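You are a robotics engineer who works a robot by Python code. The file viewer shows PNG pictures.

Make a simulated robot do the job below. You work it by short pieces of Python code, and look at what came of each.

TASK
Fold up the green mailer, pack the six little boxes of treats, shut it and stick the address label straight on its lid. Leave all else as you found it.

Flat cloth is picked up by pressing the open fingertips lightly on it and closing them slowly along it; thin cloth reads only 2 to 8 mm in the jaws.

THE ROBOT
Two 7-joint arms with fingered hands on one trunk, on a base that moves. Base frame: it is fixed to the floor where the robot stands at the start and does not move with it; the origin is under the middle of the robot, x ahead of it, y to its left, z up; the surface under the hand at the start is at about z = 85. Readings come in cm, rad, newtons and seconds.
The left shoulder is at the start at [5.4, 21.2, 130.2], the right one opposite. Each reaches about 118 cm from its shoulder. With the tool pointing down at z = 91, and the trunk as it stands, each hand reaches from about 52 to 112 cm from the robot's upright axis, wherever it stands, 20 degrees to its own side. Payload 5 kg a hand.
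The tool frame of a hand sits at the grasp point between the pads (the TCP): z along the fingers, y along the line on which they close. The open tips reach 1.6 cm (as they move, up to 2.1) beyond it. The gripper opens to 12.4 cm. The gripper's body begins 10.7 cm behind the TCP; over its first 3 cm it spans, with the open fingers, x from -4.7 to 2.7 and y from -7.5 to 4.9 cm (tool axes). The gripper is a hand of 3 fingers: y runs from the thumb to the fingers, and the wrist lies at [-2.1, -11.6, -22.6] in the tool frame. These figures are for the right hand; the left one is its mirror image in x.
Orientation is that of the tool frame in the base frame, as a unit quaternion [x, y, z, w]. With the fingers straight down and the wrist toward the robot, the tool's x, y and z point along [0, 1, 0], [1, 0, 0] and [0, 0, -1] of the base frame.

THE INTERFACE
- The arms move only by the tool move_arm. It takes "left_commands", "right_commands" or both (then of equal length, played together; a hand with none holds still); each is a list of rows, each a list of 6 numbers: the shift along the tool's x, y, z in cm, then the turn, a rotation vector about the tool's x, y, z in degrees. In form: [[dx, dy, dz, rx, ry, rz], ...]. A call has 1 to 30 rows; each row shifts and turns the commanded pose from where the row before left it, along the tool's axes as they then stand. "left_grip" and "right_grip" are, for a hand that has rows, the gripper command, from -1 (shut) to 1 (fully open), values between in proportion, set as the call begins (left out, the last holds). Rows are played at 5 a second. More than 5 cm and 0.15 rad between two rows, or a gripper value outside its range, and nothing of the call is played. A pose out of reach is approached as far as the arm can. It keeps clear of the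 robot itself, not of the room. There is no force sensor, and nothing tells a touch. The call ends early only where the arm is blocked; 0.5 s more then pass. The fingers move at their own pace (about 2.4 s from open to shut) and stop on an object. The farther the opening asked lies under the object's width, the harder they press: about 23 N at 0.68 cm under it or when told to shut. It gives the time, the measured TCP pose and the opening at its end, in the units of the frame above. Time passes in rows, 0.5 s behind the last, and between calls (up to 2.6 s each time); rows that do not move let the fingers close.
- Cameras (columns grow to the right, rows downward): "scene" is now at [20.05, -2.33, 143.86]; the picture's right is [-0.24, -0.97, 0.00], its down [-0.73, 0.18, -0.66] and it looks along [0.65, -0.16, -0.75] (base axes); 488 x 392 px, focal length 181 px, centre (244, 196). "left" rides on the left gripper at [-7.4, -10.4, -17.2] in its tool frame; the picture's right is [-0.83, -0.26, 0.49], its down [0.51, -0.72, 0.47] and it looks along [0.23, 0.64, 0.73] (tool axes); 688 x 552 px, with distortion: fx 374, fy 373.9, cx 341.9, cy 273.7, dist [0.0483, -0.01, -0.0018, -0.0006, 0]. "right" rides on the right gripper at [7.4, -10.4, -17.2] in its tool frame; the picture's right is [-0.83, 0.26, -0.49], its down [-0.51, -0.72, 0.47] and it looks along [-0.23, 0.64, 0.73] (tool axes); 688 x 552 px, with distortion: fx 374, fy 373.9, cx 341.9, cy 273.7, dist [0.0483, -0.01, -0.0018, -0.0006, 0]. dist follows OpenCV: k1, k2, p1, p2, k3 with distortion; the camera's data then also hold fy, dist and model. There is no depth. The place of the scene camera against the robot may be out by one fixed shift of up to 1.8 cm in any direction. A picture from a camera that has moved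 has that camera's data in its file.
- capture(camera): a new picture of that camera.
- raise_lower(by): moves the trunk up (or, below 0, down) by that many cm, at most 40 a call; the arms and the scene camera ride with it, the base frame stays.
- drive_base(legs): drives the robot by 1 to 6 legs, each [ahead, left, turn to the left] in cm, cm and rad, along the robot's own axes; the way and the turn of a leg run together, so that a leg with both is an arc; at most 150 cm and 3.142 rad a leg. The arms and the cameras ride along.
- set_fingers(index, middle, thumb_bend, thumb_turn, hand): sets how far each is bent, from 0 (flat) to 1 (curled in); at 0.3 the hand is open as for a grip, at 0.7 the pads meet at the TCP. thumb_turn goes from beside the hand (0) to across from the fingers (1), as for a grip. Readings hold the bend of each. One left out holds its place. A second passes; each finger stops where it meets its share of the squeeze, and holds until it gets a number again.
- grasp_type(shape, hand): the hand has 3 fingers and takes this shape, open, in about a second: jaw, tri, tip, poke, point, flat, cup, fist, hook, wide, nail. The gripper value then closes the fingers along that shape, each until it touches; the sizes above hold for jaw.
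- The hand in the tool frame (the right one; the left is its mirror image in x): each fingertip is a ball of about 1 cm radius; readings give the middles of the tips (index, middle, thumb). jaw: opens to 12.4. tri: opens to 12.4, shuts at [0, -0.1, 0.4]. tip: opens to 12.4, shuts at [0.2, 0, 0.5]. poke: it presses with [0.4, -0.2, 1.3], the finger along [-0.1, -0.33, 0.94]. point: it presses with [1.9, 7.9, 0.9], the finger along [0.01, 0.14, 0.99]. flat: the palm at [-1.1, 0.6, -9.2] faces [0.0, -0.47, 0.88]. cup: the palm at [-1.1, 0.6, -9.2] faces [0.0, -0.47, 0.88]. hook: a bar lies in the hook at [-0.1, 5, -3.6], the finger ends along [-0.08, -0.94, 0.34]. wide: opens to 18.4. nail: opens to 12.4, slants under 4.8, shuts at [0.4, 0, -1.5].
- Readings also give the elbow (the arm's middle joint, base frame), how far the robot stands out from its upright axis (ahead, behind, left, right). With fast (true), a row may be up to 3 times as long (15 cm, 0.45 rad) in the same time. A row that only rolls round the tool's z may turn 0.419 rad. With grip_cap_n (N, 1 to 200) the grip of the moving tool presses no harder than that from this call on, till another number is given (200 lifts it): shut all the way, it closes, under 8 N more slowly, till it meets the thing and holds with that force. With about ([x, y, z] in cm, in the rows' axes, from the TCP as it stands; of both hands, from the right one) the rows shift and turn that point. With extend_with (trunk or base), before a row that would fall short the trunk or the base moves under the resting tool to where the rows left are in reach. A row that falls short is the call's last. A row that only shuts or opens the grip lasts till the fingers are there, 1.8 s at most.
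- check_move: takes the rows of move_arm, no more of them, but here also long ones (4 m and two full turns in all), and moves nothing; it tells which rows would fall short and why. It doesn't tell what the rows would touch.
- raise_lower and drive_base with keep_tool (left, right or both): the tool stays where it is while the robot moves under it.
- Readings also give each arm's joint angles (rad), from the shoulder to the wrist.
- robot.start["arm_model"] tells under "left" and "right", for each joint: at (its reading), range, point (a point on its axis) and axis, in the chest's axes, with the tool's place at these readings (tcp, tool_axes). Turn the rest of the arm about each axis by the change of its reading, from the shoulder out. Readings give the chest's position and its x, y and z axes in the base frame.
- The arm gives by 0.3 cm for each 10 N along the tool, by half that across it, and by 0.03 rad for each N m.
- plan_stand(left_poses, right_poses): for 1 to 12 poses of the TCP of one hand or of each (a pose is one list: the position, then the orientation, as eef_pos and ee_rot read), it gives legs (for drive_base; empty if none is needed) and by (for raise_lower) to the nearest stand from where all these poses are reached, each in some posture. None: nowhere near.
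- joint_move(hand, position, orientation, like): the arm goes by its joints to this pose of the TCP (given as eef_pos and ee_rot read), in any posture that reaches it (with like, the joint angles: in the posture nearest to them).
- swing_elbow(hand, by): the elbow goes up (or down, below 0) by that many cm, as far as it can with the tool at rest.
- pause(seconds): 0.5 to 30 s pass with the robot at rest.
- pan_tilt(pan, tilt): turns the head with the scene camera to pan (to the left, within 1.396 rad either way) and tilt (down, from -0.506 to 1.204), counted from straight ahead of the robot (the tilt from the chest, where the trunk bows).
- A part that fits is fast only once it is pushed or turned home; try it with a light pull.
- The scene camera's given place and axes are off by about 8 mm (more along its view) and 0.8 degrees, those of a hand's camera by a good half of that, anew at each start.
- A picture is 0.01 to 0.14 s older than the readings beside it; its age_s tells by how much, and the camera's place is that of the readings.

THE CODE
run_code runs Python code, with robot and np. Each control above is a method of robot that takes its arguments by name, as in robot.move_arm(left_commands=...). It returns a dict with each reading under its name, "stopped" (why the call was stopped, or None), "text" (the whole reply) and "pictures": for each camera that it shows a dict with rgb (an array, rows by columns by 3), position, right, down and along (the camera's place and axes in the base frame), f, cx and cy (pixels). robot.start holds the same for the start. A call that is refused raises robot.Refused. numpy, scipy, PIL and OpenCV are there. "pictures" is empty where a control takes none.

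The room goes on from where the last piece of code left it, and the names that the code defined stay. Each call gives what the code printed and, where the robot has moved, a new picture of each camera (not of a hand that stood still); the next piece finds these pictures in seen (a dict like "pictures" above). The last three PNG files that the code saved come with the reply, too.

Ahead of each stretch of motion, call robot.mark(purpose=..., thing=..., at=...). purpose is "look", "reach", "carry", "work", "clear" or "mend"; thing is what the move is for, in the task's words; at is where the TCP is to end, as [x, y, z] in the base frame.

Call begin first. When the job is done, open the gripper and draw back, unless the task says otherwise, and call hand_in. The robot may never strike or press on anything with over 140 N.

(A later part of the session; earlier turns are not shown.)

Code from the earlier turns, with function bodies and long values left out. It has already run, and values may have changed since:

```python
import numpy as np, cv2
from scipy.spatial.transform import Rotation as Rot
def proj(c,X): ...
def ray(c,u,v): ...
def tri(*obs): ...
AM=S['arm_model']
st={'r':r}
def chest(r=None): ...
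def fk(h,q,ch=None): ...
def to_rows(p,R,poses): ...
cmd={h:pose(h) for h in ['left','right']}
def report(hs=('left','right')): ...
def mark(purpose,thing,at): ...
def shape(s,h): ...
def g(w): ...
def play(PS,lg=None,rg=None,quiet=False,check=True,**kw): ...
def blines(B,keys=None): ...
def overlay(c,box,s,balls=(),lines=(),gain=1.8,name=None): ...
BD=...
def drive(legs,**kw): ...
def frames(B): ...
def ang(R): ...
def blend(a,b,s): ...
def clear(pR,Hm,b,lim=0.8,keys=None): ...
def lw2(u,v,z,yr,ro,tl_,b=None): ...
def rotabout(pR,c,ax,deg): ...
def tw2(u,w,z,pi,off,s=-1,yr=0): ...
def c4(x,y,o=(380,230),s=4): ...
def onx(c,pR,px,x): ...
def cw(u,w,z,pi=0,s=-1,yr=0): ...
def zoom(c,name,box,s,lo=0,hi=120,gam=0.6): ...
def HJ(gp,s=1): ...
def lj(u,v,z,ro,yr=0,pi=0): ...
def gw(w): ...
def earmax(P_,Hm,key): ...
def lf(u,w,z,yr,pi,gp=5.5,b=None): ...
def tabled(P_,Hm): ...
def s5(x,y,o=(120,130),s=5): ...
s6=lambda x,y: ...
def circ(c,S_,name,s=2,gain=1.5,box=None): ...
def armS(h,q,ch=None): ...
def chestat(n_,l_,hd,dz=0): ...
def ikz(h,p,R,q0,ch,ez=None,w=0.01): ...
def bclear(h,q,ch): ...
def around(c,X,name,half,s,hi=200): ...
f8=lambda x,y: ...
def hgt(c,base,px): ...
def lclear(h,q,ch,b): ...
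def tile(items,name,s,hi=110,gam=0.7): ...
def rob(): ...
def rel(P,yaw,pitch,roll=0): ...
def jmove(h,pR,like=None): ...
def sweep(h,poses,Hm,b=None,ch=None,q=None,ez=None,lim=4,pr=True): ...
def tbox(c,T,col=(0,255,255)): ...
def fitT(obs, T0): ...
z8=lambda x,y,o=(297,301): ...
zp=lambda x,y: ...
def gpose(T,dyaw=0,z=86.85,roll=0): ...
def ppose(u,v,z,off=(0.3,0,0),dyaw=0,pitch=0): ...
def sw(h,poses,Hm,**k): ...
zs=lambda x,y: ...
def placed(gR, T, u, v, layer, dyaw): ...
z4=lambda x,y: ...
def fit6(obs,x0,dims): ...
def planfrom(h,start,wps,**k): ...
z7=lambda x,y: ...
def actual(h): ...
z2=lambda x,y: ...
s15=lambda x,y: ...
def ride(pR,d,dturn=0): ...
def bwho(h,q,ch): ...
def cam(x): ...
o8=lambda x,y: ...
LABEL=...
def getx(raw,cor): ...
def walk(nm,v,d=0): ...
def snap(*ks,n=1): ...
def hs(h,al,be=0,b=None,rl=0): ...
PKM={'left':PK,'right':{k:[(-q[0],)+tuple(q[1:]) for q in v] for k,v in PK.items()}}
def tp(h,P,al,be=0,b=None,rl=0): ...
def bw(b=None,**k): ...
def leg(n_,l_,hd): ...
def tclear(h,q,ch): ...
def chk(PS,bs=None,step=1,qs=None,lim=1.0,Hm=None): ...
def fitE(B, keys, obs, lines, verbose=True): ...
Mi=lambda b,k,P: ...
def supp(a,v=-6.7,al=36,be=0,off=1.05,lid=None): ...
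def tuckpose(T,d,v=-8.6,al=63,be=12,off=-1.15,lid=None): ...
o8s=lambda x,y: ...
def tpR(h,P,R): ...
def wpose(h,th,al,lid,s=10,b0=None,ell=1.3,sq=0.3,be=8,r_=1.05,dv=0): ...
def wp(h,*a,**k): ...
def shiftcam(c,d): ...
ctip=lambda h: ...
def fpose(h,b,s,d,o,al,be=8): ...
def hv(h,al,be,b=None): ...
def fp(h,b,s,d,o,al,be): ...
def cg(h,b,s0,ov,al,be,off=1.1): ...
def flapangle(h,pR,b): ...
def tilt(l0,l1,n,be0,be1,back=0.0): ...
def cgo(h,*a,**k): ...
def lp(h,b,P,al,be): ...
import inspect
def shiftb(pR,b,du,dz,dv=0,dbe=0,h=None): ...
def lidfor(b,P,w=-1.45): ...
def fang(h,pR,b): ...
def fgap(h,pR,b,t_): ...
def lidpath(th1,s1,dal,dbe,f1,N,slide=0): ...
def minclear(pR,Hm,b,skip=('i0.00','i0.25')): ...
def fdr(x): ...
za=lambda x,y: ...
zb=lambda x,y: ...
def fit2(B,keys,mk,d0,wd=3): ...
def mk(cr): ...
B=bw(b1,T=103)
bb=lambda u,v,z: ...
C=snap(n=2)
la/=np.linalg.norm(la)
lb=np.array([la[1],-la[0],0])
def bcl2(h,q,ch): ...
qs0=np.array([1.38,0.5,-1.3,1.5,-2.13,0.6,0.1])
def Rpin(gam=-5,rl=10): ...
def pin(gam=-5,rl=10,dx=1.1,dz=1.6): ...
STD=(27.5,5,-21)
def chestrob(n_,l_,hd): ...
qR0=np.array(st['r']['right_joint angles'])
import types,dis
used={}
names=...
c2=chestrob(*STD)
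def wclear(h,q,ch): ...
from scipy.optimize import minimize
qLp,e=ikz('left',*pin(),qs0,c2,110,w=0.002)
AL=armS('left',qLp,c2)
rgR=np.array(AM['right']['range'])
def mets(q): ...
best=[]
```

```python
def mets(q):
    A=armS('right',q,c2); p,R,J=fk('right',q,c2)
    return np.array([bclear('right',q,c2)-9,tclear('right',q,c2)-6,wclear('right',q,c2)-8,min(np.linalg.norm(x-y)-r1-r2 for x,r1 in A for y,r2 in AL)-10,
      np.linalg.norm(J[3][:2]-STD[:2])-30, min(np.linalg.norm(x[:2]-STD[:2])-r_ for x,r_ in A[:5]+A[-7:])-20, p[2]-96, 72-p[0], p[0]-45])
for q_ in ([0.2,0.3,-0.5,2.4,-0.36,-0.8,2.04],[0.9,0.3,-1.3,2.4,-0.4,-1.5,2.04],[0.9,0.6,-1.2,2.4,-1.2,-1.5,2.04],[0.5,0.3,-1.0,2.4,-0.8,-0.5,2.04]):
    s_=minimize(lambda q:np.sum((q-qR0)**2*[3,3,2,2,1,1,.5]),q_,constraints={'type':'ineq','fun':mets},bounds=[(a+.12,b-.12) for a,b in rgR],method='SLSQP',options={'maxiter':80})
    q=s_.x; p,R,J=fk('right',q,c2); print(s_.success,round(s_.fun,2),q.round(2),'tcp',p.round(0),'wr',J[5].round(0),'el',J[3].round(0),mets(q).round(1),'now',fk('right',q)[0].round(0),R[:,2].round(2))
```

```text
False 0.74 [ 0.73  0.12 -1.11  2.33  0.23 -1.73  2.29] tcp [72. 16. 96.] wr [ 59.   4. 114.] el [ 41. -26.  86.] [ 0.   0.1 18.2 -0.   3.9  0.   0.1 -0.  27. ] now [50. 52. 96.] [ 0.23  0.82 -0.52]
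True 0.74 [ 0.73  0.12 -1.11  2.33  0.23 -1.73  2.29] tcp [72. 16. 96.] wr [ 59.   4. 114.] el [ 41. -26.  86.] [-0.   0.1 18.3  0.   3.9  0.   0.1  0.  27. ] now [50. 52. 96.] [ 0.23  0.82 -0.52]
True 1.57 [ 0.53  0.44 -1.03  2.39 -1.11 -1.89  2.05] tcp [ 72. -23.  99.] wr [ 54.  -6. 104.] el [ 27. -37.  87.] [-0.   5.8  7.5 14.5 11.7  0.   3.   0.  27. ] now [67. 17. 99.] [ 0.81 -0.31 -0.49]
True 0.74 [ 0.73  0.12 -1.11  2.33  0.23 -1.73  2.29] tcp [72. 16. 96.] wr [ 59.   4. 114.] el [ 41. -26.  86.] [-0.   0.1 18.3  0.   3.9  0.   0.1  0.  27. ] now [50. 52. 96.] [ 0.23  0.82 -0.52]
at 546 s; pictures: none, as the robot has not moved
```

```python
zoom(C['right'],'a.png',(105,440,265,540),8,0,110,0.6); zoom(C['right'],'b.png',(130,280,230,340),8,0,110,0.6); zoom(C['left'],'c.png',(400,255,560,460),5,0,140,0.6)
```

```text
at 546 s; pictures: a.png, b.png, c.png
```

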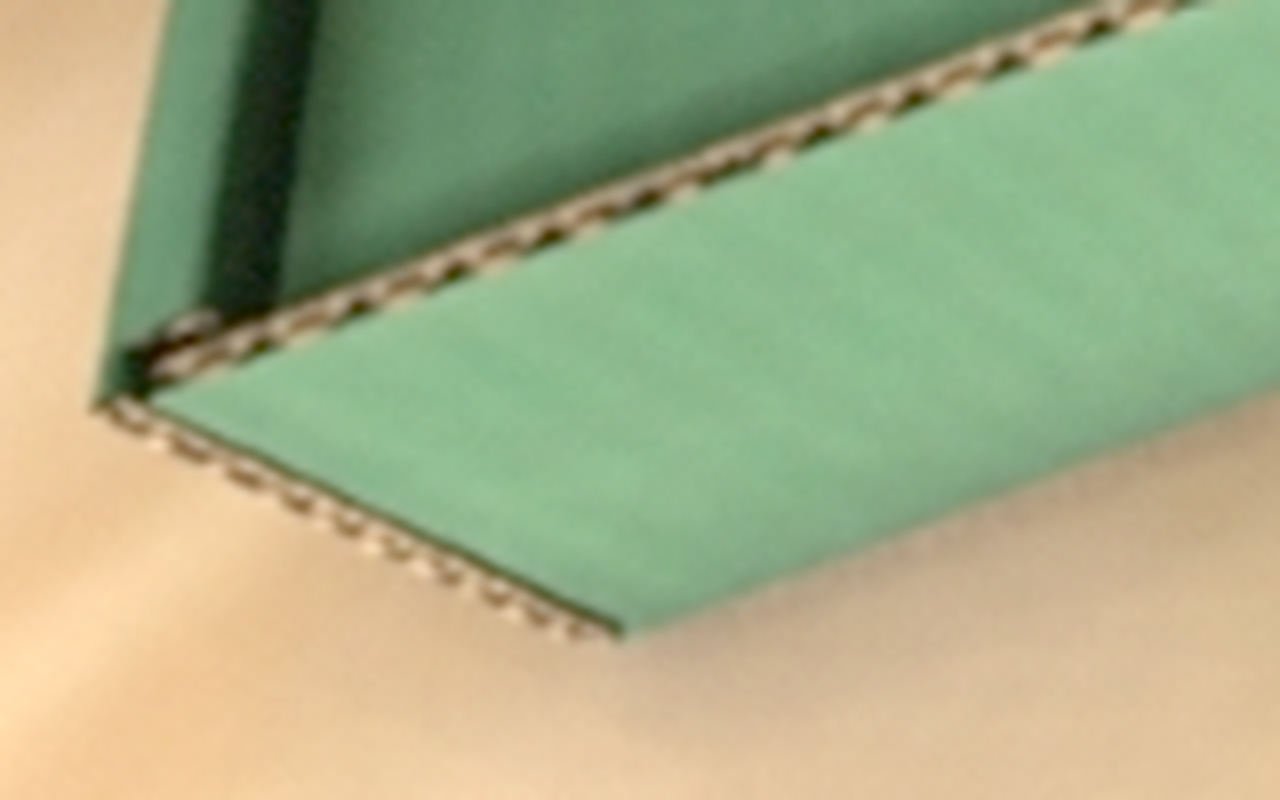

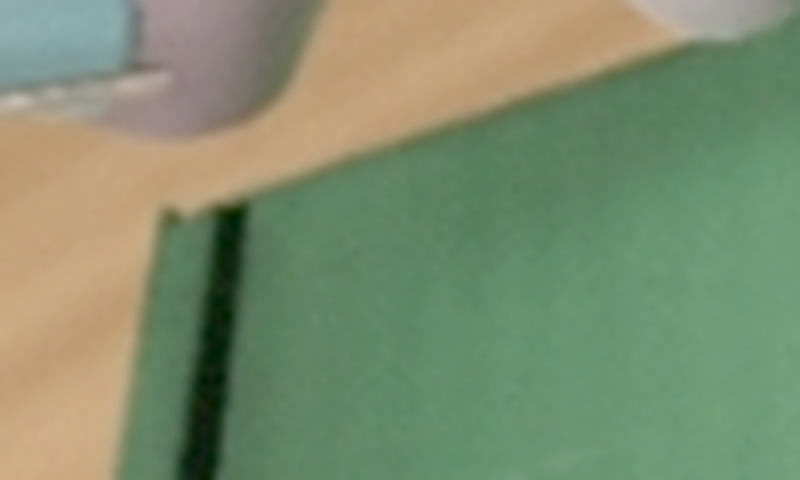

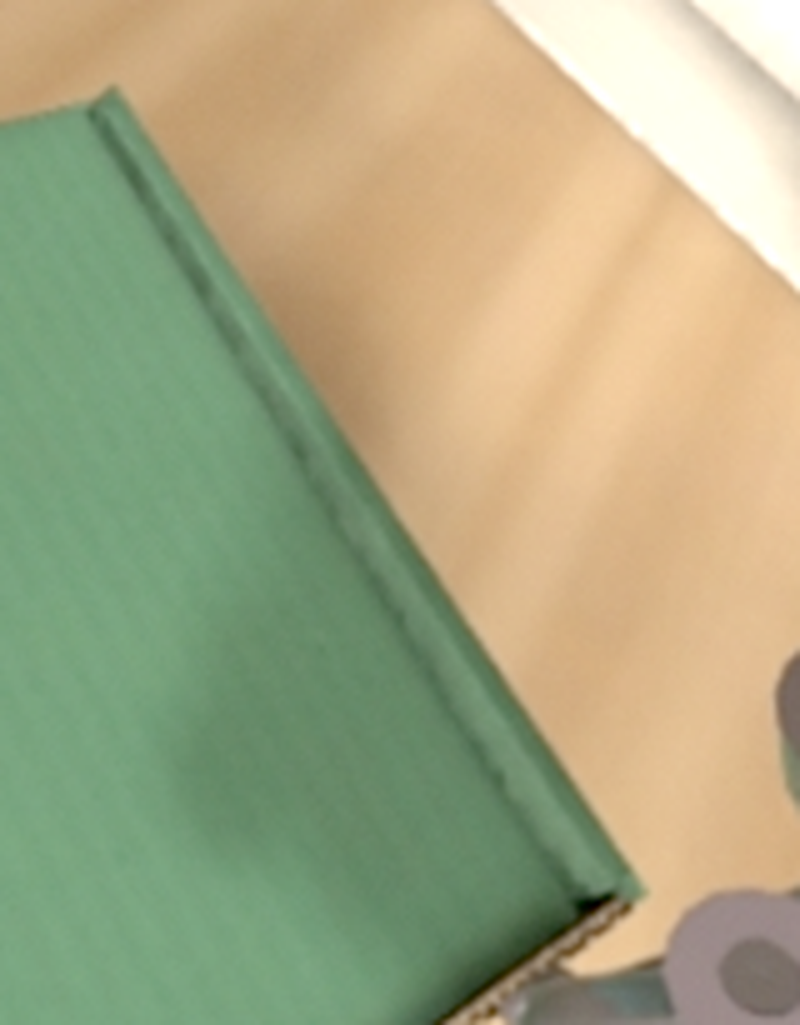

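```python
zt=93.11
def onz(c,px,z): d=ray(c,*px); return c['position']+d*(z-c['position'][2])/d[2]
cor={'FL':onz(C['right'],s5(95,408,(105,440),8),zt),'BL':onz(C['right'],s5(163,208,(130,280),8),zt),'BR':onz(C['left'],s5(115,88,(400,255),5),zt),'FR':onz(C['left'],s5(648,893,(400,255),5),zt)}
print({k:v.round(2) for k,v in cor.items()})
for a,b in (('FL','BL'),('FR','BR'),('FR','FL'),('BR','BL')): d=cor[b]-cor[a]; print(a,b,np.linalg.norm(d).round(2),np.degrees(np.arctan2(d[1],d[0])).round(1))
cen=np.mean(list(cor.values()),0); print(cen)
B=bw(B,x=float(cen[0]),y=float(cen[1]),t=-22.3,Lid=92,T=90,fL=90,fR=90); M=frames(B)['base']; u_=M[:3,0]; v_=M[:3,1]
# label frame: origin FL, axes la (long), lb (short, to the right), up
def place(tu,tv,inh,zl=93.0,dv=-1.9,lift=0):
    # inh: (p,R) of the tool in the label frame [la,-lb,z] with origin at label centre
    Rl=np.c_[u_,v_,[0,0,1]]; c=np.array([B['x'],B['y'],zl])+v_*dv
    pr=(c+Rl@inh[0],Rl@inh[1])
    piv=c+u_*5.75-v_*3.78
    pr=rotabout(pr,piv,v_,tu); pr=rotabout(pr,piv,u_,tv); return (pr[0]+[0,0,lift],pr[1])
Ll=np.c_[la,-lb,[0,0,1]]; Lc=np.mean(list(LABEL.values()),0); pr=pin(-5,0); inh=(Ll.T@(pr[0]-Lc),Ll.T@pr[1]); print(inh[0])
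STD=(27.3,7,-21); c2=chestrob(*STD)
for tu,tv in ((0,28),(35,0),(25,10),(15,20)):
    pr=place(tu,tv,inh); o=''
    for ez in (105,115,125):
        q,e=ikz('left',*pr,qs0,c2,ez,w=0.002); o+=' | e%.1f el%s %s'%(e,fk('left',q,c2)[2][3].round(0),q[4:].round(1))
    print(tu,tv,pr[0].round(1),o,clear(pr,HJ(0.6,-1),B,1.5,['Lid','F','SL']))
```

```text
{'FL': array([88.05, 52.77, 93.11]), 'BL': array([103.38,  46.56,  93.11]), 'BR': array([93.91, 22.59, 93.11]), 'FR': array([78.52, 28.81, 93.11])}
FL BL 16.54 -22.1
FR BR 16.6 -22.0
FR FL 25.79 68.3
BR BL 25.77 68.4
[90.97 37.68 93.11]
[-4.65  2.63 -0.02]
0 28 [86.7 39.4 96. ]  | e0.5 el[ 50.  69. 117.] [-1.4  1.6 -1.6] | e0.1 el[ 51.  70. 118.] [-1.4  1.6 -1.6] | e0.0 el[ 52.  71. 125.] [-1.3  1.4 -1.6] {'Lid:i2.00': -0.57, 'Lid:m2.00': -0.43, 'F:m2.00': 1.01}
35 0 [88.7 39.4 98.9]  | e0.3 el[ 60.  66. 118.] [-0.8  2.  -1.4] | e0.1 el[ 61.  66. 119.] [-0.8  2.  -1.4] | e0.0 el[ 63.  66. 125.] [-0.7  1.8 -1.5] {'Lid:i3.00': -0.15, 'Lid:m3.00': 1.26}
25 10 [87.5 39.  98.4]  | e0.2 el[ 56.  66. 113.] [-1.1  2.  -1.3] | e0.0 el[ 57.  67. 115.] [-1.1  1.9 -1.3] | e0.1 el[ 60.  68. 129.] [-0.8  1.6 -1.5] {'Lid:i2.00': 0.49}
15 20 [86.8 38.8 97.7]  | e0.5 el[ 55.  70. 124.] [-1.1  1.6 -1.4] | e0.2 el[ 55.  70. 124.] [-1.1  1.6 -1.5] | e0.0 el[ 56.  70. 125.] [-1.1  1.6 -1.5] {'Lid:i2.00': 0.4, 'Lid:m2.00': 1.1, 'F:m2.00': 1.28}
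at 546 s; pictures: none, as the robot has not moved
```

```python
B['t']=-21.85; M=frames(B)['base']; u_=M[:3,0]; v_=M[:3,1]
P1=(np.array([104.0,0.0,104.0]),Rpin())
qL1,e=ikz('left',*P1,qs0,c2,116,w=0.002); print(e,qL1.round(2),fk('left',qL1,c2)[2][3].round(0),'now',fk('left',qL1)[0].round(1),bcl2('left',qL1,c2))
qL0=np.array(st['r']['left_joint angles']); qR0=np.array(st['r']['right_joint angles']); qR1=np.array([0.53,0.44,-1.03,2.39,-1.11,-1.85,2.05])
ch=chest(); N=28
def jpath(h,q0,q1,N,fs=None):
    out=[]; p0,R0_,_=fk(h,q0,ch); dp=cmd[h][0]-p0; dRr=Rot.from_matrix(cmd[h][1]@R0_.T).as_rotvec()
    for i in range(1,N+1):
        f=i/N if fs is None else fs[i-1]; q=q0+(q1-q0)*f; p,R,J=fk(h,q,ch); out.append((p+dp*(1-f),Rot.from_rotvec(dRr*(1-f)).as_matrix()@R))
    return out
PL=jpath('left',qL0,qL1,N)
for i in range(0,N,2): print(i,PL[i][0].round(1),PL[i][1][:,2].round(2),PL[i][1][:,1].round(2))
rows=np.array(to_rows(*cmd['left'],PL)); print(np.linalg.norm(rows[:,:3],axis=1).max(),np.linalg.norm(rows[:,3:],axis=1).max())
```

```text
5.521849427302557e-05 [ 1.2   1.11 -0.94  1.79 -1.21  0.88 -0.66] [ 73.  56. 116.] now [ 86.8  49.8 104. ] (np.float64(16.3), 19)
0 [94.2 40.3 96.9] [-0.55 -0.51 -0.66] [ 0.73 -0.68 -0.08]
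2 [92.1 40.3 94.3] [-0.49 -0.45 -0.75] [ 0.61 -0.79  0.07]
4 [90.6 40.5 92.1] [-0.38 -0.4  -0.83] [ 0.45 -0.87  0.21]
6 [89.5 40.8 90.5] [-0.24 -0.37 -0.89] [ 0.27 -0.91  0.31]
8 [88.9 41.1 89.3] [-0.08 -0.37 -0.93] [ 0.06 -0.93  0.36]
10 [88.7 41.6 88.7] [ 0.09 -0.38 -0.92] [-0.16 -0.92  0.36]
12 [88.8 42.2 88.8] [ 0.27 -0.41 -0.87] [-0.36 -0.88  0.3 ]
14 [89.1 42.9 89.4] [ 0.43 -0.44 -0.78] [-0.53 -0.83  0.18]
16 [89.5 43.8 90.6] [ 0.57 -0.49 -0.66] [-0.65 -0.76  0.01]
18 [89.7 44.8 92.4] [ 0.66 -0.54 -0.52] [-0.71 -0.68 -0.2 ]
20 [89.7 45.9 94.6] [ 0.71 -0.6  -0.36] [-0.7  -0.57 -0.43]
22 [89.4 47.1 97.2] [ 0.72 -0.66 -0.22] [-0.62 -0.45 -0.64]
24 [88.6 48.2 99.9] [ 0.67 -0.73 -0.1 ] [-0.47 -0.32 -0.83]
26 [ 87.5  49.3 102.7] [ 0.59 -0.81 -0.02] [-0.26 -0.17 -0.95]
1.9095190019814223 9.021489890444487
at 546 s; pictures: none, as the robot has not moved
```

```python
fs=np.linspace(0,1,301); PLf=[cmd['left']]+jpath('left',qL0,qL1,300)
s_=np.r_[0,np.cumsum([Rot.from_matrix(PLf[i+1][1]@PLf[i][1].T).magnitude() for i in range(300)])]; print(np.degrees(s_[-1]))
N=30; idx=[int(np.searchsorted(s_,s_[-1]*k/N-1e-9)) for k in range(1,N+1)]
pA=cmd['left'][0]; pB=PLf[-1][0]; PL=[]
for k,i in enumerate(idx):
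    f=(k+1)/N; p=pA+(pB-pA)*f; p[2]=pA[2]+(pB[2]-pA[2])*(1-(1-f)**3); PL.append((p,PLf[i][1]))
PRj=jpath('right',qR0,qR1,16); PRp=[(p+np.array([0,0,2.5*np.sin(np.pi*(i+1)/16)]),R) for i,(p,R) in enumerate(PRj)]
PS={'left':PL,'right':PRp+[PRp[-1]]*(N-16)}
rows=np.array(to_rows(*cmd['left'],PL)); print(np.linalg.norm(rows[:,:3],axis=1).max(),np.linalg.norm(rows[:,3:],axis=1).max())
qs=chk(PS,B,step=3,lim=4.0); print(qs)
print(robot.check_move(**{h+'_commands':to_rows(*cmd[h],PS[h]) for h in PS})['text'][:600])
```

```text
229.06380142818813
0.6896525104362575 8.280371729740239
0 hh 16.8  | l e0.0 el[ 60.  68. 130.] q5 1.1 q6 2.5 bd 42 tb 13 {} | r e0.0 el[50. -2. 91.] q5 -1.9 q6 2.0 bd 18 tb 5 {}
3 hh 18.6  | l e0.0 el[ 59.  70. 130.] q5 1.2 q6 2.2 bd 40 tb 17 {} | r e0.0 el[48. -5. 91.] q5 -1.9 q6 2.1 bd 18 tb 6 {}
6 hh 20.9  | l e0.0 el[ 57.  73. 130.] q5 1.2 q6 1.8 bd 39 tb 18 {} | r e0.0 el[47. -8. 90.] q5 -2.0 q6 2.1 bd 19 tb 7 {}
9 hh 23.8  | l e0.0 el[ 54.  76. 130.] q5 1.1 q6 1.5 bd 40 tb 19 {} | r e0.0 el[ 44. -11.  89.] q5 -2.0 q6 2.1 bd 19 tb 9 {}
12 hh 25.8  | l e0.0 el[ 51.  79. 129.] q5 1.1 q6 1.1 bd 40 tb 20 {} | r e0.0 el[ 41. -14.  89.] q5 -2.0 q6 2.1 bd 18 tb 12 {}
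15 hh 28.4  | l e0.0 el[ 48.  81. 128.] q5 1.0 q6 0.8 bd 42 tb 20 {} | r e0.0 el[ 37. -17.  89.] q5 -2.0 q6 2.1 bd 17 tb 13 {}
18 hh 27.4  | l e0.0 el[ 45.  84. 127.] q5 1.0 q6 0.5 bd 44 tb 18 {} | r e0.0 el[ 37. -17.  89.] q5 -2.0 q6 2.1 bd 17 tb 13 {}
21 hh 27.8  | l e0.0 el[ 42.  85. 126.] q5 0.9 q6 0.1 bd 46 tb 15 {} | r e0.0 el[ 37. -17.  89.] q5 -2.0 q6 2.1 bd 17 tb 13 {}
24 hh 29.4  | l e0.0 el[ 39.  87. 125.] q5 0.8 q6 -0.2 bd 48 tb 13 {} | r e0.0 el[ 37. -17.  89.] q5 -2.0 q6 2.1 bd 17 tb 13 {}
27 hh 32.0  | l e0.0 el[ 37.  88. 124.] q5 0.7 q6 -0.6 bd 50 tb 11 {} | r e0.0 el[ 37. -17.  89.] q5 -2.0 q6 2.1 bd 17 tb 13 {}
29 hh 32.9  | l e0.0 el[ 36.  88. 124.] q5 0.7 q6 -0.8 bd 52 tb 10 {} | r e0.0 el[ 37. -17.  89.] q5 -2.0 q6 2.1 bd 17 tb 13 {}
{'left': array([ 1.63,  1.17, -1.49,  1.79, -0.97,  0.7 , -0.79]), 'right': array([ 0.64,  0.49, -1.14,  2.39, -1.05, -1.96,  2.11])}
every row is in reach
left fingertips at the last pose, as now bent (base frame): [[98.0, 21.3, 103.7], [94.8, 26.8, 104.5], [97.0, 26.7, 104.2]]
right fingertips at the last pose, as now bent (base frame): [[70.4, -4.1, 99.6], [64.2, -3.3, 100.9], [65.8, -2.6, 102.2]]
at 546 s; pictures: scene
```

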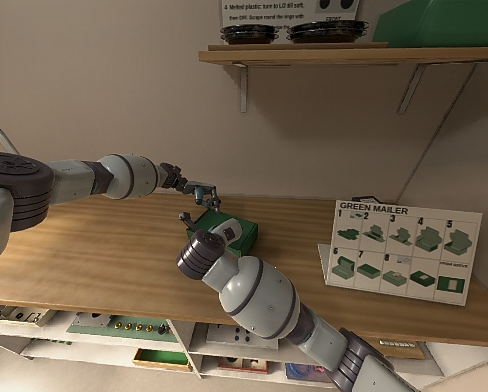

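```python
mark('reach','address label',PL[-1][0])
play(PS)
shape('jaw','left'); report(['left'])
qL=np.array(st['r']['left_joint angles']); qR=np.array(st['r']['right_joint angles'])
A_,h_=rob(); lg_=leg(*STD); print(lg_)
for f in (0,0.25,0.5,0.75,1):
    D=lg_[2]*f; m=np.radians(h_)+D/2; Pn=A_[:2]+np.array([[np.cos(m),-np.sin(m)],[np.sin(m),np.cos(m)]])@np.array(lg_[:2])*f*np.sinc(D/2/np.pi)
    c3=chestrob(Pn[0],Pn[1],h_+np.degrees(D))
    print(f,'L',fk('left',qL,c3)[0].round(0),'bd %.1f tb %.1f'%(bclear('left',qL,c3),tclear('left',qL,c3)),clear(fk('left',qL,c3)[:2],HJ(12.4,-1),B,3,['Lid','SL','SR','F']),'R',fk('right',qR,c3)[0].round(0),fk('right',qR,c3)[2][3].round(0),'bd %.1f tb %.1f wall %.1f'%(bclear('right',qR,c3),tclear('right',qR,c3),wclear('right',qR,c3)))
```

```text
rows 30
left p [ 86.36  49.99 104.02] dev [-0.44  0.23  0.02] rot [0.25 0.02 0.61] gap 0.0 poke elbow [ 34.84  88.21 124.08] 
   tips [[86.86, 49.94, 103.8], [82.22, 54.15, 104.72], [84.41, 54.6, 104.3]] tool [[-0.43, 0.15, 0.32], [1.27, -0.47, -5.75], [-0.85, -0.41, -4.92]] 
   q [1.635, 1.185, -1.506, 1.808, -0.977, 0.691, -0.777]
right p [67.84 17.14 99.29] dev [ 0.09 -0.1  -0.08] rot [ 0.08 -0.04  0.06] gap 0.01 poke elbow [ 27.09 -12.32  84.49] 
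   tips [[68.4, 17.34, 99.55], [62.26, 16.19, 100.86], [63.69, 17.36, 102.16]] tool [[0.51, 0.09, 0.38], [-1.33, -0.36, -5.71], [0.8, -0.46, -4.97]] 
   q [0.393, 0.354, -0.895, 2.393, -1.171, -1.696, 1.981]
left p [ 86.36  49.99 104.01] dev [-0.44  0.23  0.01] rot [0.22 0.09 0.69] gap 11.38 jaw elbow [ 35.08  88.15 124.28] 
   tips [[86.17, 49.46, 96.81], [84.52, 48.21, 98.02], [87.52, 50.39, 110.83]] tool [[-0.81, 7.17, 0.37], [1.44, 6.33, 0.5], [0.01, -6.92, 0.28]] 
   q [1.635, 1.185, -1.506, 1.808, -0.977, 0.691, -0.777]
[14.538913365630009, -13.484431077079284, -0.45669709126981123]
0 L [ 86.  50. 104.] bd 52.1 tb 10.0 {'F:i0.75': 2.38, 'Lid:i0.50': 2.91} R [ 68.  17. 100.] [ 27. -12.  85.] bd 17.2 tb 13.5 wall 40.1
0.25 L [ 93.  38. 104.] bd 41.7 tb 10.0 {'Lid:i1.00': 1.94, 'Lid:m1.00': 2.38} R [ 71.   8. 100.] [ 27. -17.  85.] bd 11.1 tb 13.5 wall 35.7
0.5 L [ 98.  26. 104.] bd 31.7 tb 10.0 {'Lid:i1.50': 1.78, 'Lid:m1.00': 2.22} R [ 72.  -2. 100.] [ 26. -21.  85.] bd 9.1 tb 13.4 wall 31.3
0.75 L [102.  13. 104.] bd 22.7 tb 10.0 {} R [ 73. -11. 100.] [ 25. -25.  85.] bd 8.5 tb 12.5 wall 27.1
1 L [104.   0. 104.] bd 16.2 tb 10.0 {} R [ 73. -21. 100.] [ 23. -29.  85.] bd 8.7 tb 12.2 wall 23.0
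at 553 s; pictures: scene, right, left
```

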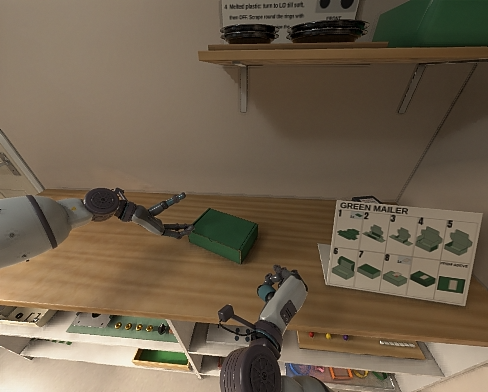

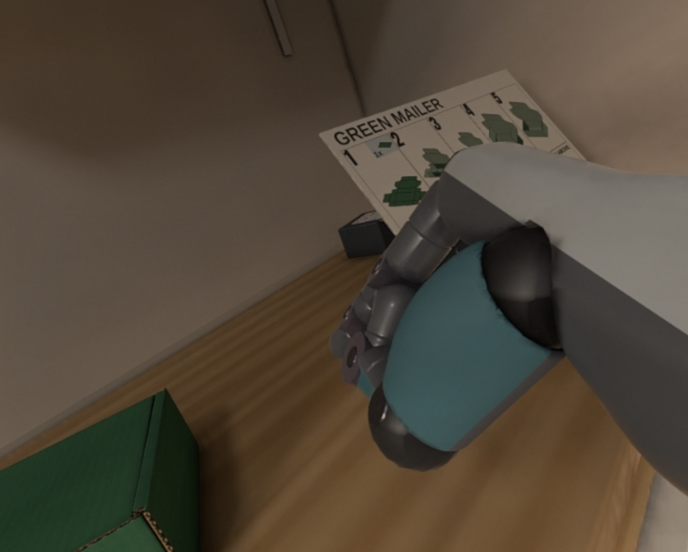

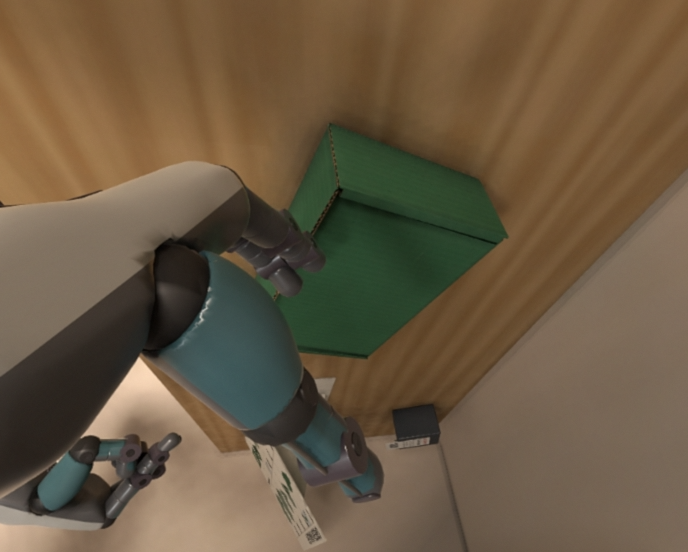

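```python
mark('reach','address label',P1[0])
drive([lg_])
C=snap(n=2)
def drawL(c,name,box,s,extra=()):
    L_=[(LABEL[a],LABEL[b]) for a,b in (('FL','FR'),('FR','BR'),('BR','BL'),('BL','FL'))]+list(extra)
    overlay(c,box,s,(),L_,1.8,name)
print([np.round(proj(C['left'],LABEL[k])) for k in LABEL], np.round(proj(C['scene'],BD['TL'])))
print(blines(B,None)[:1])
```

```text
robot [27.1   6.58  0.  ] -21.3038342893829 stopped None
left p [103.71   0.23 103.87] dev [-0.05  1.05 -0.13] rot [0.13 0.05 0.84] gap 11.92 jaw elbow [ 74.71  57.25 124.28] 
   tips [[103.33, -0.25, 96.66], [101.05, -0.61, 97.01], [105.02, 0.18, 111.1]] tool [[-0.83, 7.17, 0.45], [1.5, 7.23, 0.52], [-0.02, -7.35, 0.19]] 
   q [1.634, 1.185, -1.506, 1.808, -0.976, 0.689, -0.778]
right p [ 72.42 -21.08  99.33] dev [ 0.21  0.38 -0.04] rot [ 0.08 -0.12  0.27] gap 0.01 poke elbow [ 23.09 -29.2   84.51] 
   tips [[73.01, -21.14, 99.59], [67.0, -19.46, 100.89], [68.79, -19.04, 102.19]] tool [[0.51, 0.09, 0.38], [-1.33, -0.36, -5.71], [0.8, -0.46, -4.97]] 
   q [0.393, 0.353, -0.895, 2.393, -1.171, -1.696, 1.981]
[array([421., 354.]), array([442., 368.]), array([517., 344.]), array([503., 325.])] [199. 218.]
[array([[ 78.76,  29.  ,  85.2 ],
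       [ 88.14,  52.39,  85.2 ],
       [103.17,  46.36,  85.2 ],
       [ 93.79,  22.97,  85.2 ],
       [ 78.76,  29.  ,  85.2 ]])]
at 555 s; pictures: scene, right, left
```

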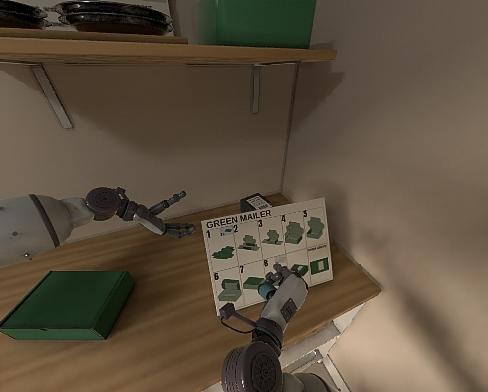

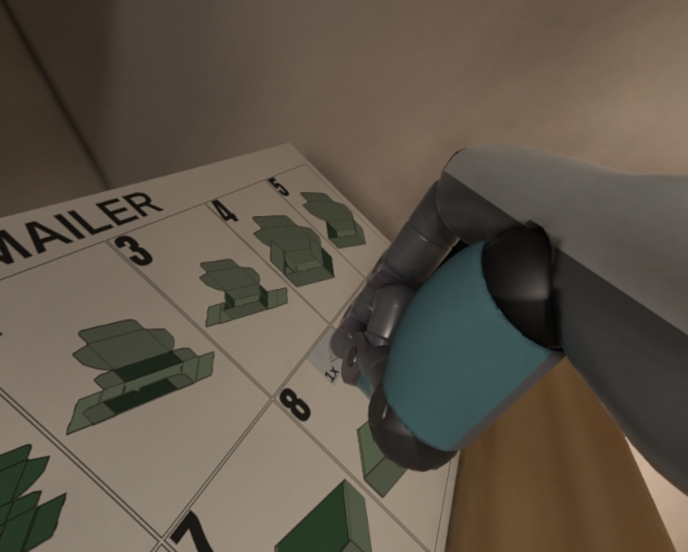

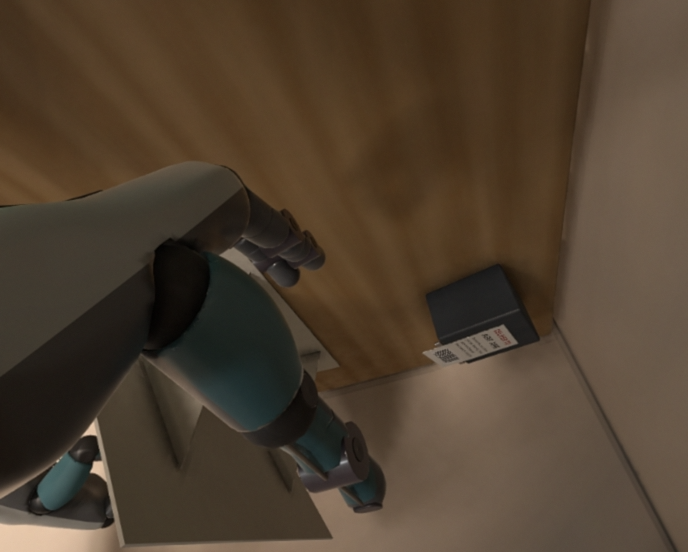

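```python
print({k:np.round(proj(C['left'],BD[k])) for k in BD if k in ('TL','TR','BL','BR')}, BD)
zoom(C['left'],'a.png',(410,255,550,375),9,0,150,0.55); drawL(C['left'],'b.png',(410,255,550,375),9)
zoom(C['scene'],'c.png',(190,185,340,325),6,0,200,0.7)
```

```text
{'BL': array([ 65., 271.]), 'TL': array([136., 553.]), 'TR': array([341., 530.]), 'BR': array([254., 386.])} {'BL': array([73.2, -1.8, 85.1]), 'TL': array([ 88.6,  -3.3, 111.9]), 'TR': array([ 85. , -45.4, 110.6]), 'BR': array([ 69.8, -43.9,  85.1])}
at 555 s; pictures: a.png, b.png, c.png
```

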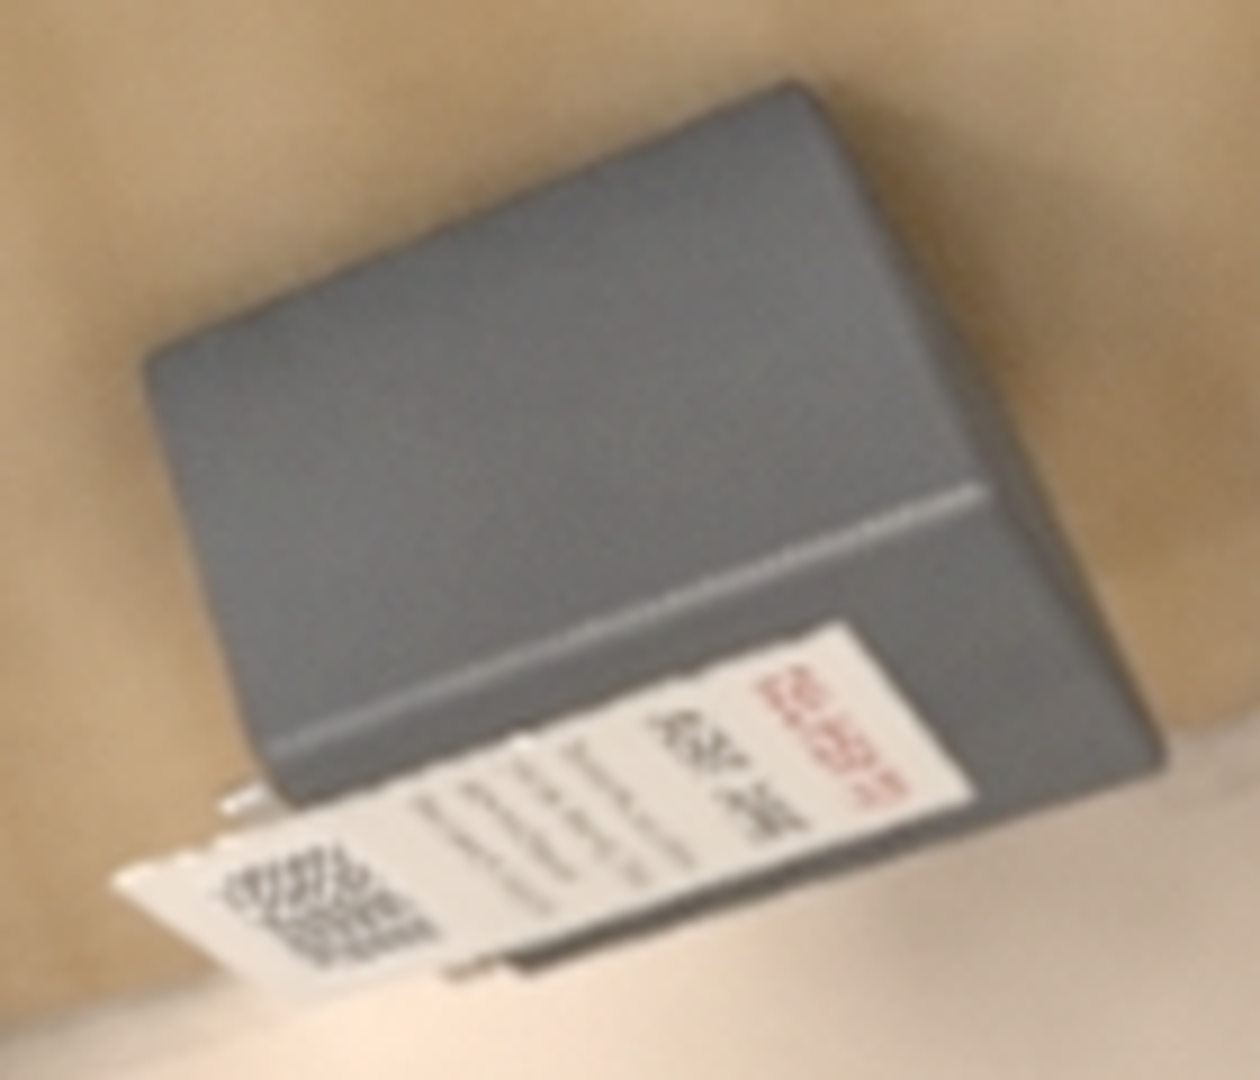

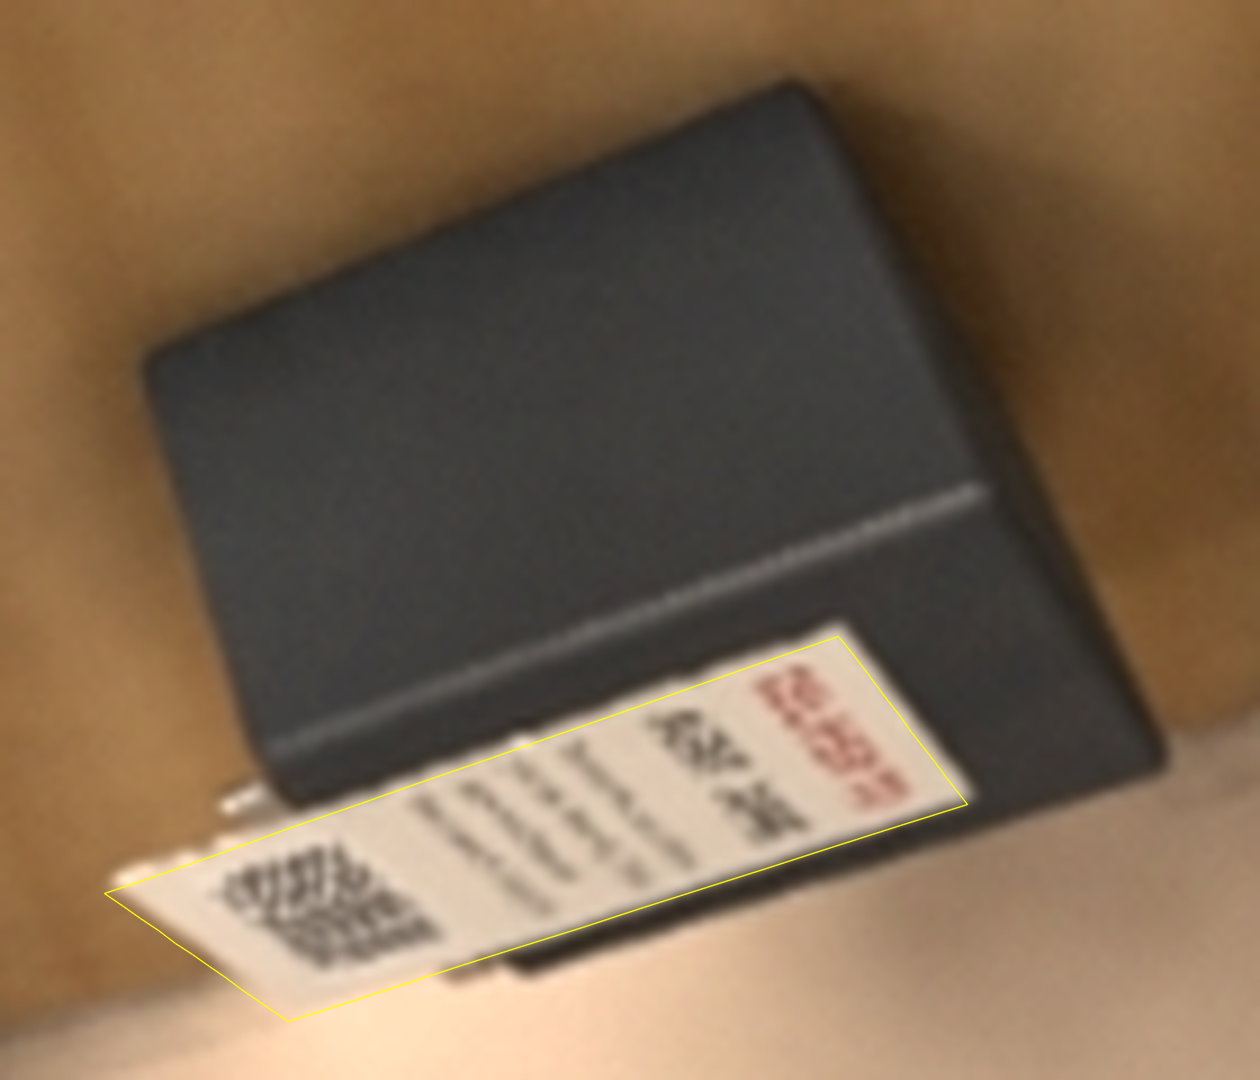

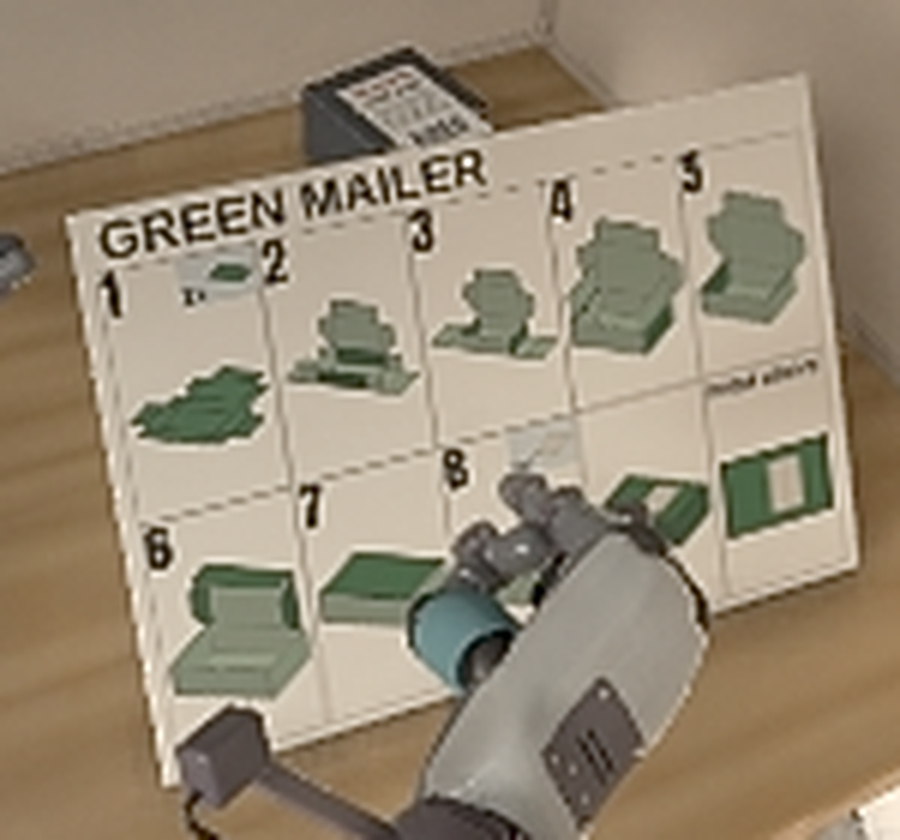

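```python
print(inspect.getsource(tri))
zoom(C['left'],'a.png',(90,500,170,552),10,0,150,0.55)
TLn=tri([(C['left'],122.5,545.5),(C['scene'],*s5(66,215,(190,185),6))]) if True else None
print(TLn)
za=lambda x,y:s5(x,y,(410,255),9)
for nm,px in (('FL',(108,882)),('BL',(843,622)),('BR',(976,797)),('plateL',(220,805)),('plateR',(445,978)),('dispFL',(262,757)),('dispBL',(990,487))):
    P=onz(C['left'],za(*px),92.6 if nm[0] in 'FB' else 92.45); print(nm,P.round(2),np.round([(P-LABEL['FL'])@la,(P-LABEL['FL'])@lb],2))
for nm,px in (('botF',(143,362)),('botB',(805,80))):
    P=onz(C['left'],za(*px),85.05); print(nm,P.round(2),np.round([(P-LABEL['FL'])@la,(P-LABEL['FL'])@lb],2))
```

```text
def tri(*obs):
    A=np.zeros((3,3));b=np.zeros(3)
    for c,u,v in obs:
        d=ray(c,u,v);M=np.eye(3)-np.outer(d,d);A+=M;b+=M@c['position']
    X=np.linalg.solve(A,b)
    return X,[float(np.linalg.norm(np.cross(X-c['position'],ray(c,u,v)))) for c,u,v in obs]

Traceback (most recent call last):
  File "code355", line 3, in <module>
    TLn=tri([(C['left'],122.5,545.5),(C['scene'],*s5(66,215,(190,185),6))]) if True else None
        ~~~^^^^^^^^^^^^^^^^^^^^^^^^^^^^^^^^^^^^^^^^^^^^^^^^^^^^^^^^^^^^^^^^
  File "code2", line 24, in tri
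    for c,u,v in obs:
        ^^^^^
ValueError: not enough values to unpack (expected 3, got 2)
at 555 s; pictures: a.png
```

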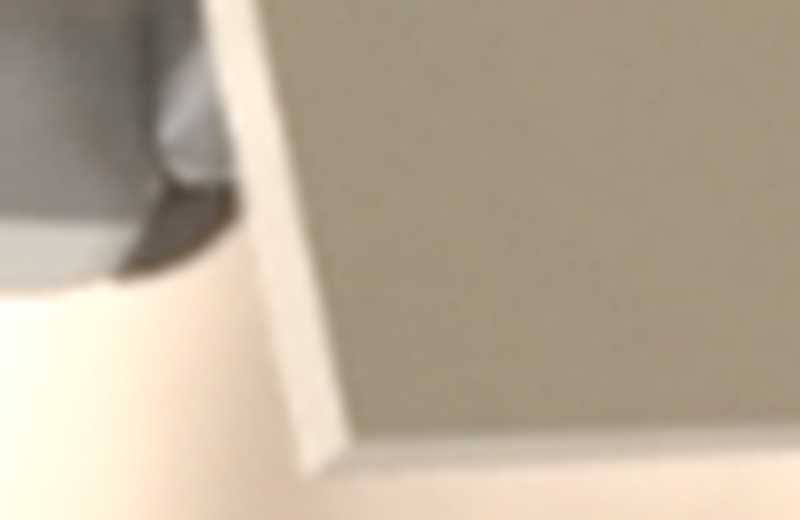

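```python
print(tri((C['left'],*s5(305,478,(90,500),10)),(C['scene'],*s5(66,215,(190,185),6))))
print(tri((C['left'],332,538),(C['scene'],*s5(803,75,(190,185),6))),tri((C['left'],332,538),(C['right'],290,144)))
za=lambda x,y:s5(x,y,(410,255),9)
for nm,px in (('FL',(108,882)),('BL',(843,622)),('BR',(976,797)),('plateL',(220,805)),('plateR',(445,978)),('dispFL',(262,757)),('dispBL',(990,487))):
    P=onz(C['left'],za(*px),92.6 if nm[0] in 'FB' else 92.45); print(nm,P.round(2),np.round([(P-LABEL['FL'])@la,(P-LABEL['FL'])@lb],2))
for nm,px in (('botF',(143,362)),('botB',(805,80))):
    P=onz(C['left'],za(*px),85.05); print(nm,P.round(2),np.round([(P-LABEL['FL'])@la,(P-LABEL['FL'])@lb],2))
```

```text
(array([ 87.36,  -3.48, 111.6 ]), [0.2761576357329282, 0.27615763573293295])
(array([ 83.75, -44.87, 111.48]), [0.03948544476588736, 0.03948544476586284]) (array([ 83.62, -45.13, 111.34]), [0.09822379415515876, 0.09822379415518688])
FL [105.29 -31.58  92.6 ] [ 0.21 -0.33]
BL [116.52 -29.23  92.6 ] [11.67 -0.39]
BR [118.17 -37.06  92.6 ] [11.72  7.61]
plateL [107.39 -30.19  92.45] [ 2.53 -1.28]
plateR [109.47 -39.66  92.45] [2.68 8.42]
dispFL [108.27 -28.9   92.45] [ 3.66 -2.37]
dispBL [118.6  -26.54  92.45] [14.25 -2.61]
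botF [108.21 -29.53  85.05] [ 3.47 -1.77]
botB [118.77 -27.24  85.05] [14.28 -1.89]
at 555 s; pictures: none, as the robot has not moved
```

```python
BD['TL']=np.array([87.8,-3.5,111.5]); BD['TR']=np.array([84.1,-45,111.3]); BD['BL']=np.array([72.8,-1.9,85.1])
r=shape('tip','left'); report(['left']); print(r['left_bend'], r['text'][-600:])
```

```text
left p [103.73   0.28 103.93] dev [-0.03  1.1  -0.07] rot [-0.03  0.02  0.85] gap 11.35 tip elbow [ 74.71  57.25 124.28] 
   tips [[102.75, -0.25, 97.55], [101.82, 5.63, 104.59], [105.04, 0.25, 111.16]] tool [[-0.09, 6.46, 0.4], [1.33, -0.44, -5.55], [-0.02, -7.35, 0.19]] 
   q [1.634, 1.185, -1.506, 1.808, -0.976, 0.689, -0.778]
[0.32, 0.92, 0.33, 0.97] 3, 99.52]
right_ee_rot: [0.856, -0.089, 0.437, 0.26]
right_finger_gap: 0.01
right_shape: poke
right_bend: [0.71, 0.93, 1.0, 1.0]
right_fingertips: [[0.51, 0.09, 0.38], [-1.33, -0.36, -5.71], [0.8, -0.46, -4.97]]
right_joint angles: [0.393, 0.353, -0.895, 2.393, -1.171, -1.696, 1.981]
right_elbow: [13.18, -34.81, 84.51]
trunk travel left (down, up): [-49.1, 7.2]
robot x, y, heading: [27.82, -1.92, -0.679]
stands out: [76.3, 26.0, 72.3, 44.3]
chest position: [30.85, -3.92, 131.05]
chest axes: [[0.728, -0.586, -0.3558], [0.627, 0.779, 0.0], [0.2772, -0.2231, 0.9345]]
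head pan, tilt: [-0.002, 0.6]
at 556 s; pictures: scene, left
```

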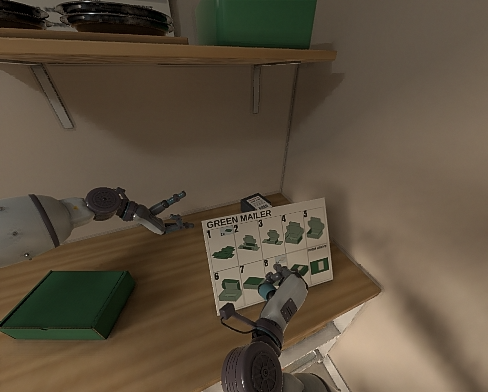

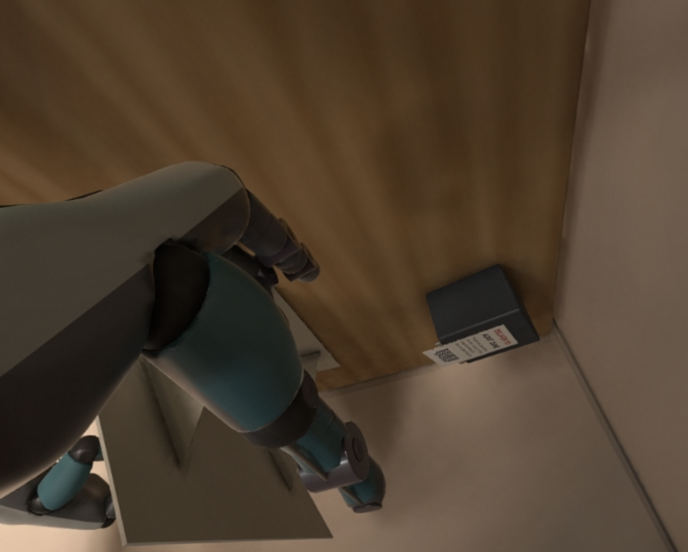

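```python
LB={k:v+la*0.15-lb*0.15 for k,v in LABEL.items()}
def Rp2(gam=-4,rl=4,pit=3): return Rpin(gam,rl)@Rot.from_euler('x',-pit,degrees=True).as_matrix()
print(Rp2().round(2))
def pin2(back=0,dx=1.3,dz=2.2,up=0.1):
    R=Rp2(); return (LB['FL']+la*dx+lb*dz-R@[0,0,0.45]-R[:,2]*back+[0,0,up],R)
def HT(gp):
    H=HJ(gp,-1); H['i']=[(q[0]+0.7*(1-k/3),)+tuple(q[1:]) for k,q in enumerate(H['i'])]; H['m']=PKM['left']['m']; return H
devL=actual('left')[0]-cmd['left'][0]; print(devL)
pre=pin2(8); pA=cmd['left'][0]; pB=pre[0]-devL*np.array([1,1,0]); N=14; PL=[]
for i in range(1,N+1):
    f=i/N; fs_=0.5*f+0.5*f*f*(3-2*f); p=pA+(pB-pA)*fs_; fz=np.clip((f-0.15)/0.85,0,1); p[2]=pA[2]+(pB[2]-pA[2])*(fz*fz*(3-2*fz)); PL.append((p,blend(cmd['left'],pre,f)[1]))
ch=chest(); q=np.array(st['r']['left_joint angles'])
for i,pr in enumerate(PL+[pin2(4),pin2(0)]):
    q,e=ikz('left',*pr,q,ch); gp=max(3,11.4-(i+1)*0.2*5.1)
    if i%2 or i>12: print(i,pr[0].round(1),'e%.1f'%e,fk('left',q,ch)[2][3].round(0),q[4:].round(1),bcl2('left',q,ch),clear(pr,HT(gp),B,2.5,['Lid']))
```

```text
[[-0.99 -0.08  0.13]
 [-0.13  0.04 -0.99]
 [ 0.07 -1.   -0.05]]
[-0.03  1.1  -0.27]
1 [104.   -3.4 104. ] e0.0 [ 77.  55. 124.] [-1.   0.7 -0.7] (np.float64(15.4), 15) {}
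3 [104.3  -7.  103.3] e0.0 [ 79.  52. 124.] [-1.1  0.6 -0.7] (np.float64(14.0), 14) {}
5 [104.7 -11.3 101.3] e0.0 [ 81.  49. 123.] [-1.2  0.6 -0.6] (np.float64(12.7), 14) {}
7 [105.  -15.9  98.6] e0.0 [ 83.  45. 122.] [-1.2  0.5 -0.5] (np.float64(11.3), 0) {}
9 [105.4 -20.2  96. ] e0.0 [ 84.  40. 121.] [-1.3  0.5 -0.5] (np.float64(9.6), 0) {}
11 [105.7 -23.9  94. ] e0.0 [ 85.  37. 120.] [-1.3  0.5 -0.5] (np.float64(7.8), 3) {}
13 [105.9 -26.4  93.2] e0.0 [ 86.  34. 119.] [-1.3  0.4 -0.4] (np.float64(6.0), 3) {'table:i2.00': 1.91, 'table:m3.00': 2.43}
14 [106.4 -29.3  93. ] e0.0 [ 86.  31. 119.] [-1.3  0.5 -0.4] (np.float64(4.7), 3) {'table:i2.00': 1.7, 'table:m3.00': 2.22}
15 [106.9 -33.2  92.7] e0.0 [ 86.  27. 119.] [-1.3  0.5 -0.4] (np.float64(2.8), 4) {'table:i2.00': 1.49, 'table:m3.00': 2.01}
at 556 s; pictures: none, as the robot has not moved
```

```python
mark('reach','address label',pre[0])
play({'left':PL},lg=g(3.0))
q=np.array(st['r']['left_joint angles']); print(bcl2('left',q,chest()),st['r']['left_bend'])
Cfar=C; C=snap(n=3)
print([np.round(proj(C['left'],LB[k])) for k in LB])
```

```text
rows 14
left p [106.29 -25.23  93.15] dev [ 0.34  1.17 -0.01] rot [-0.22 -0.06  0.74] gap 2.99 tip elbow [ 85.64  34.83 119.54] 
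   tips [[106.48, -25.56, 90.71], [104.24, -19.86, 93.89], [106.54, -25.76, 95.74]] tool [[-0.31, 2.4, 0.47], [1.3, -0.38, -5.64], [0.0, -2.62, 0.43]] 
   q [1.677, 0.654, -1.702, 1.499, -1.346, 0.44, -0.436]
(np.float64(6.6), 3) [0.6, 0.93, 0.61, 1.0]
[array([348., 380.]), array([396., 405.]), array([526., 351.]), array([499., 310.])]
at 560 s; pictures: scene, left
```

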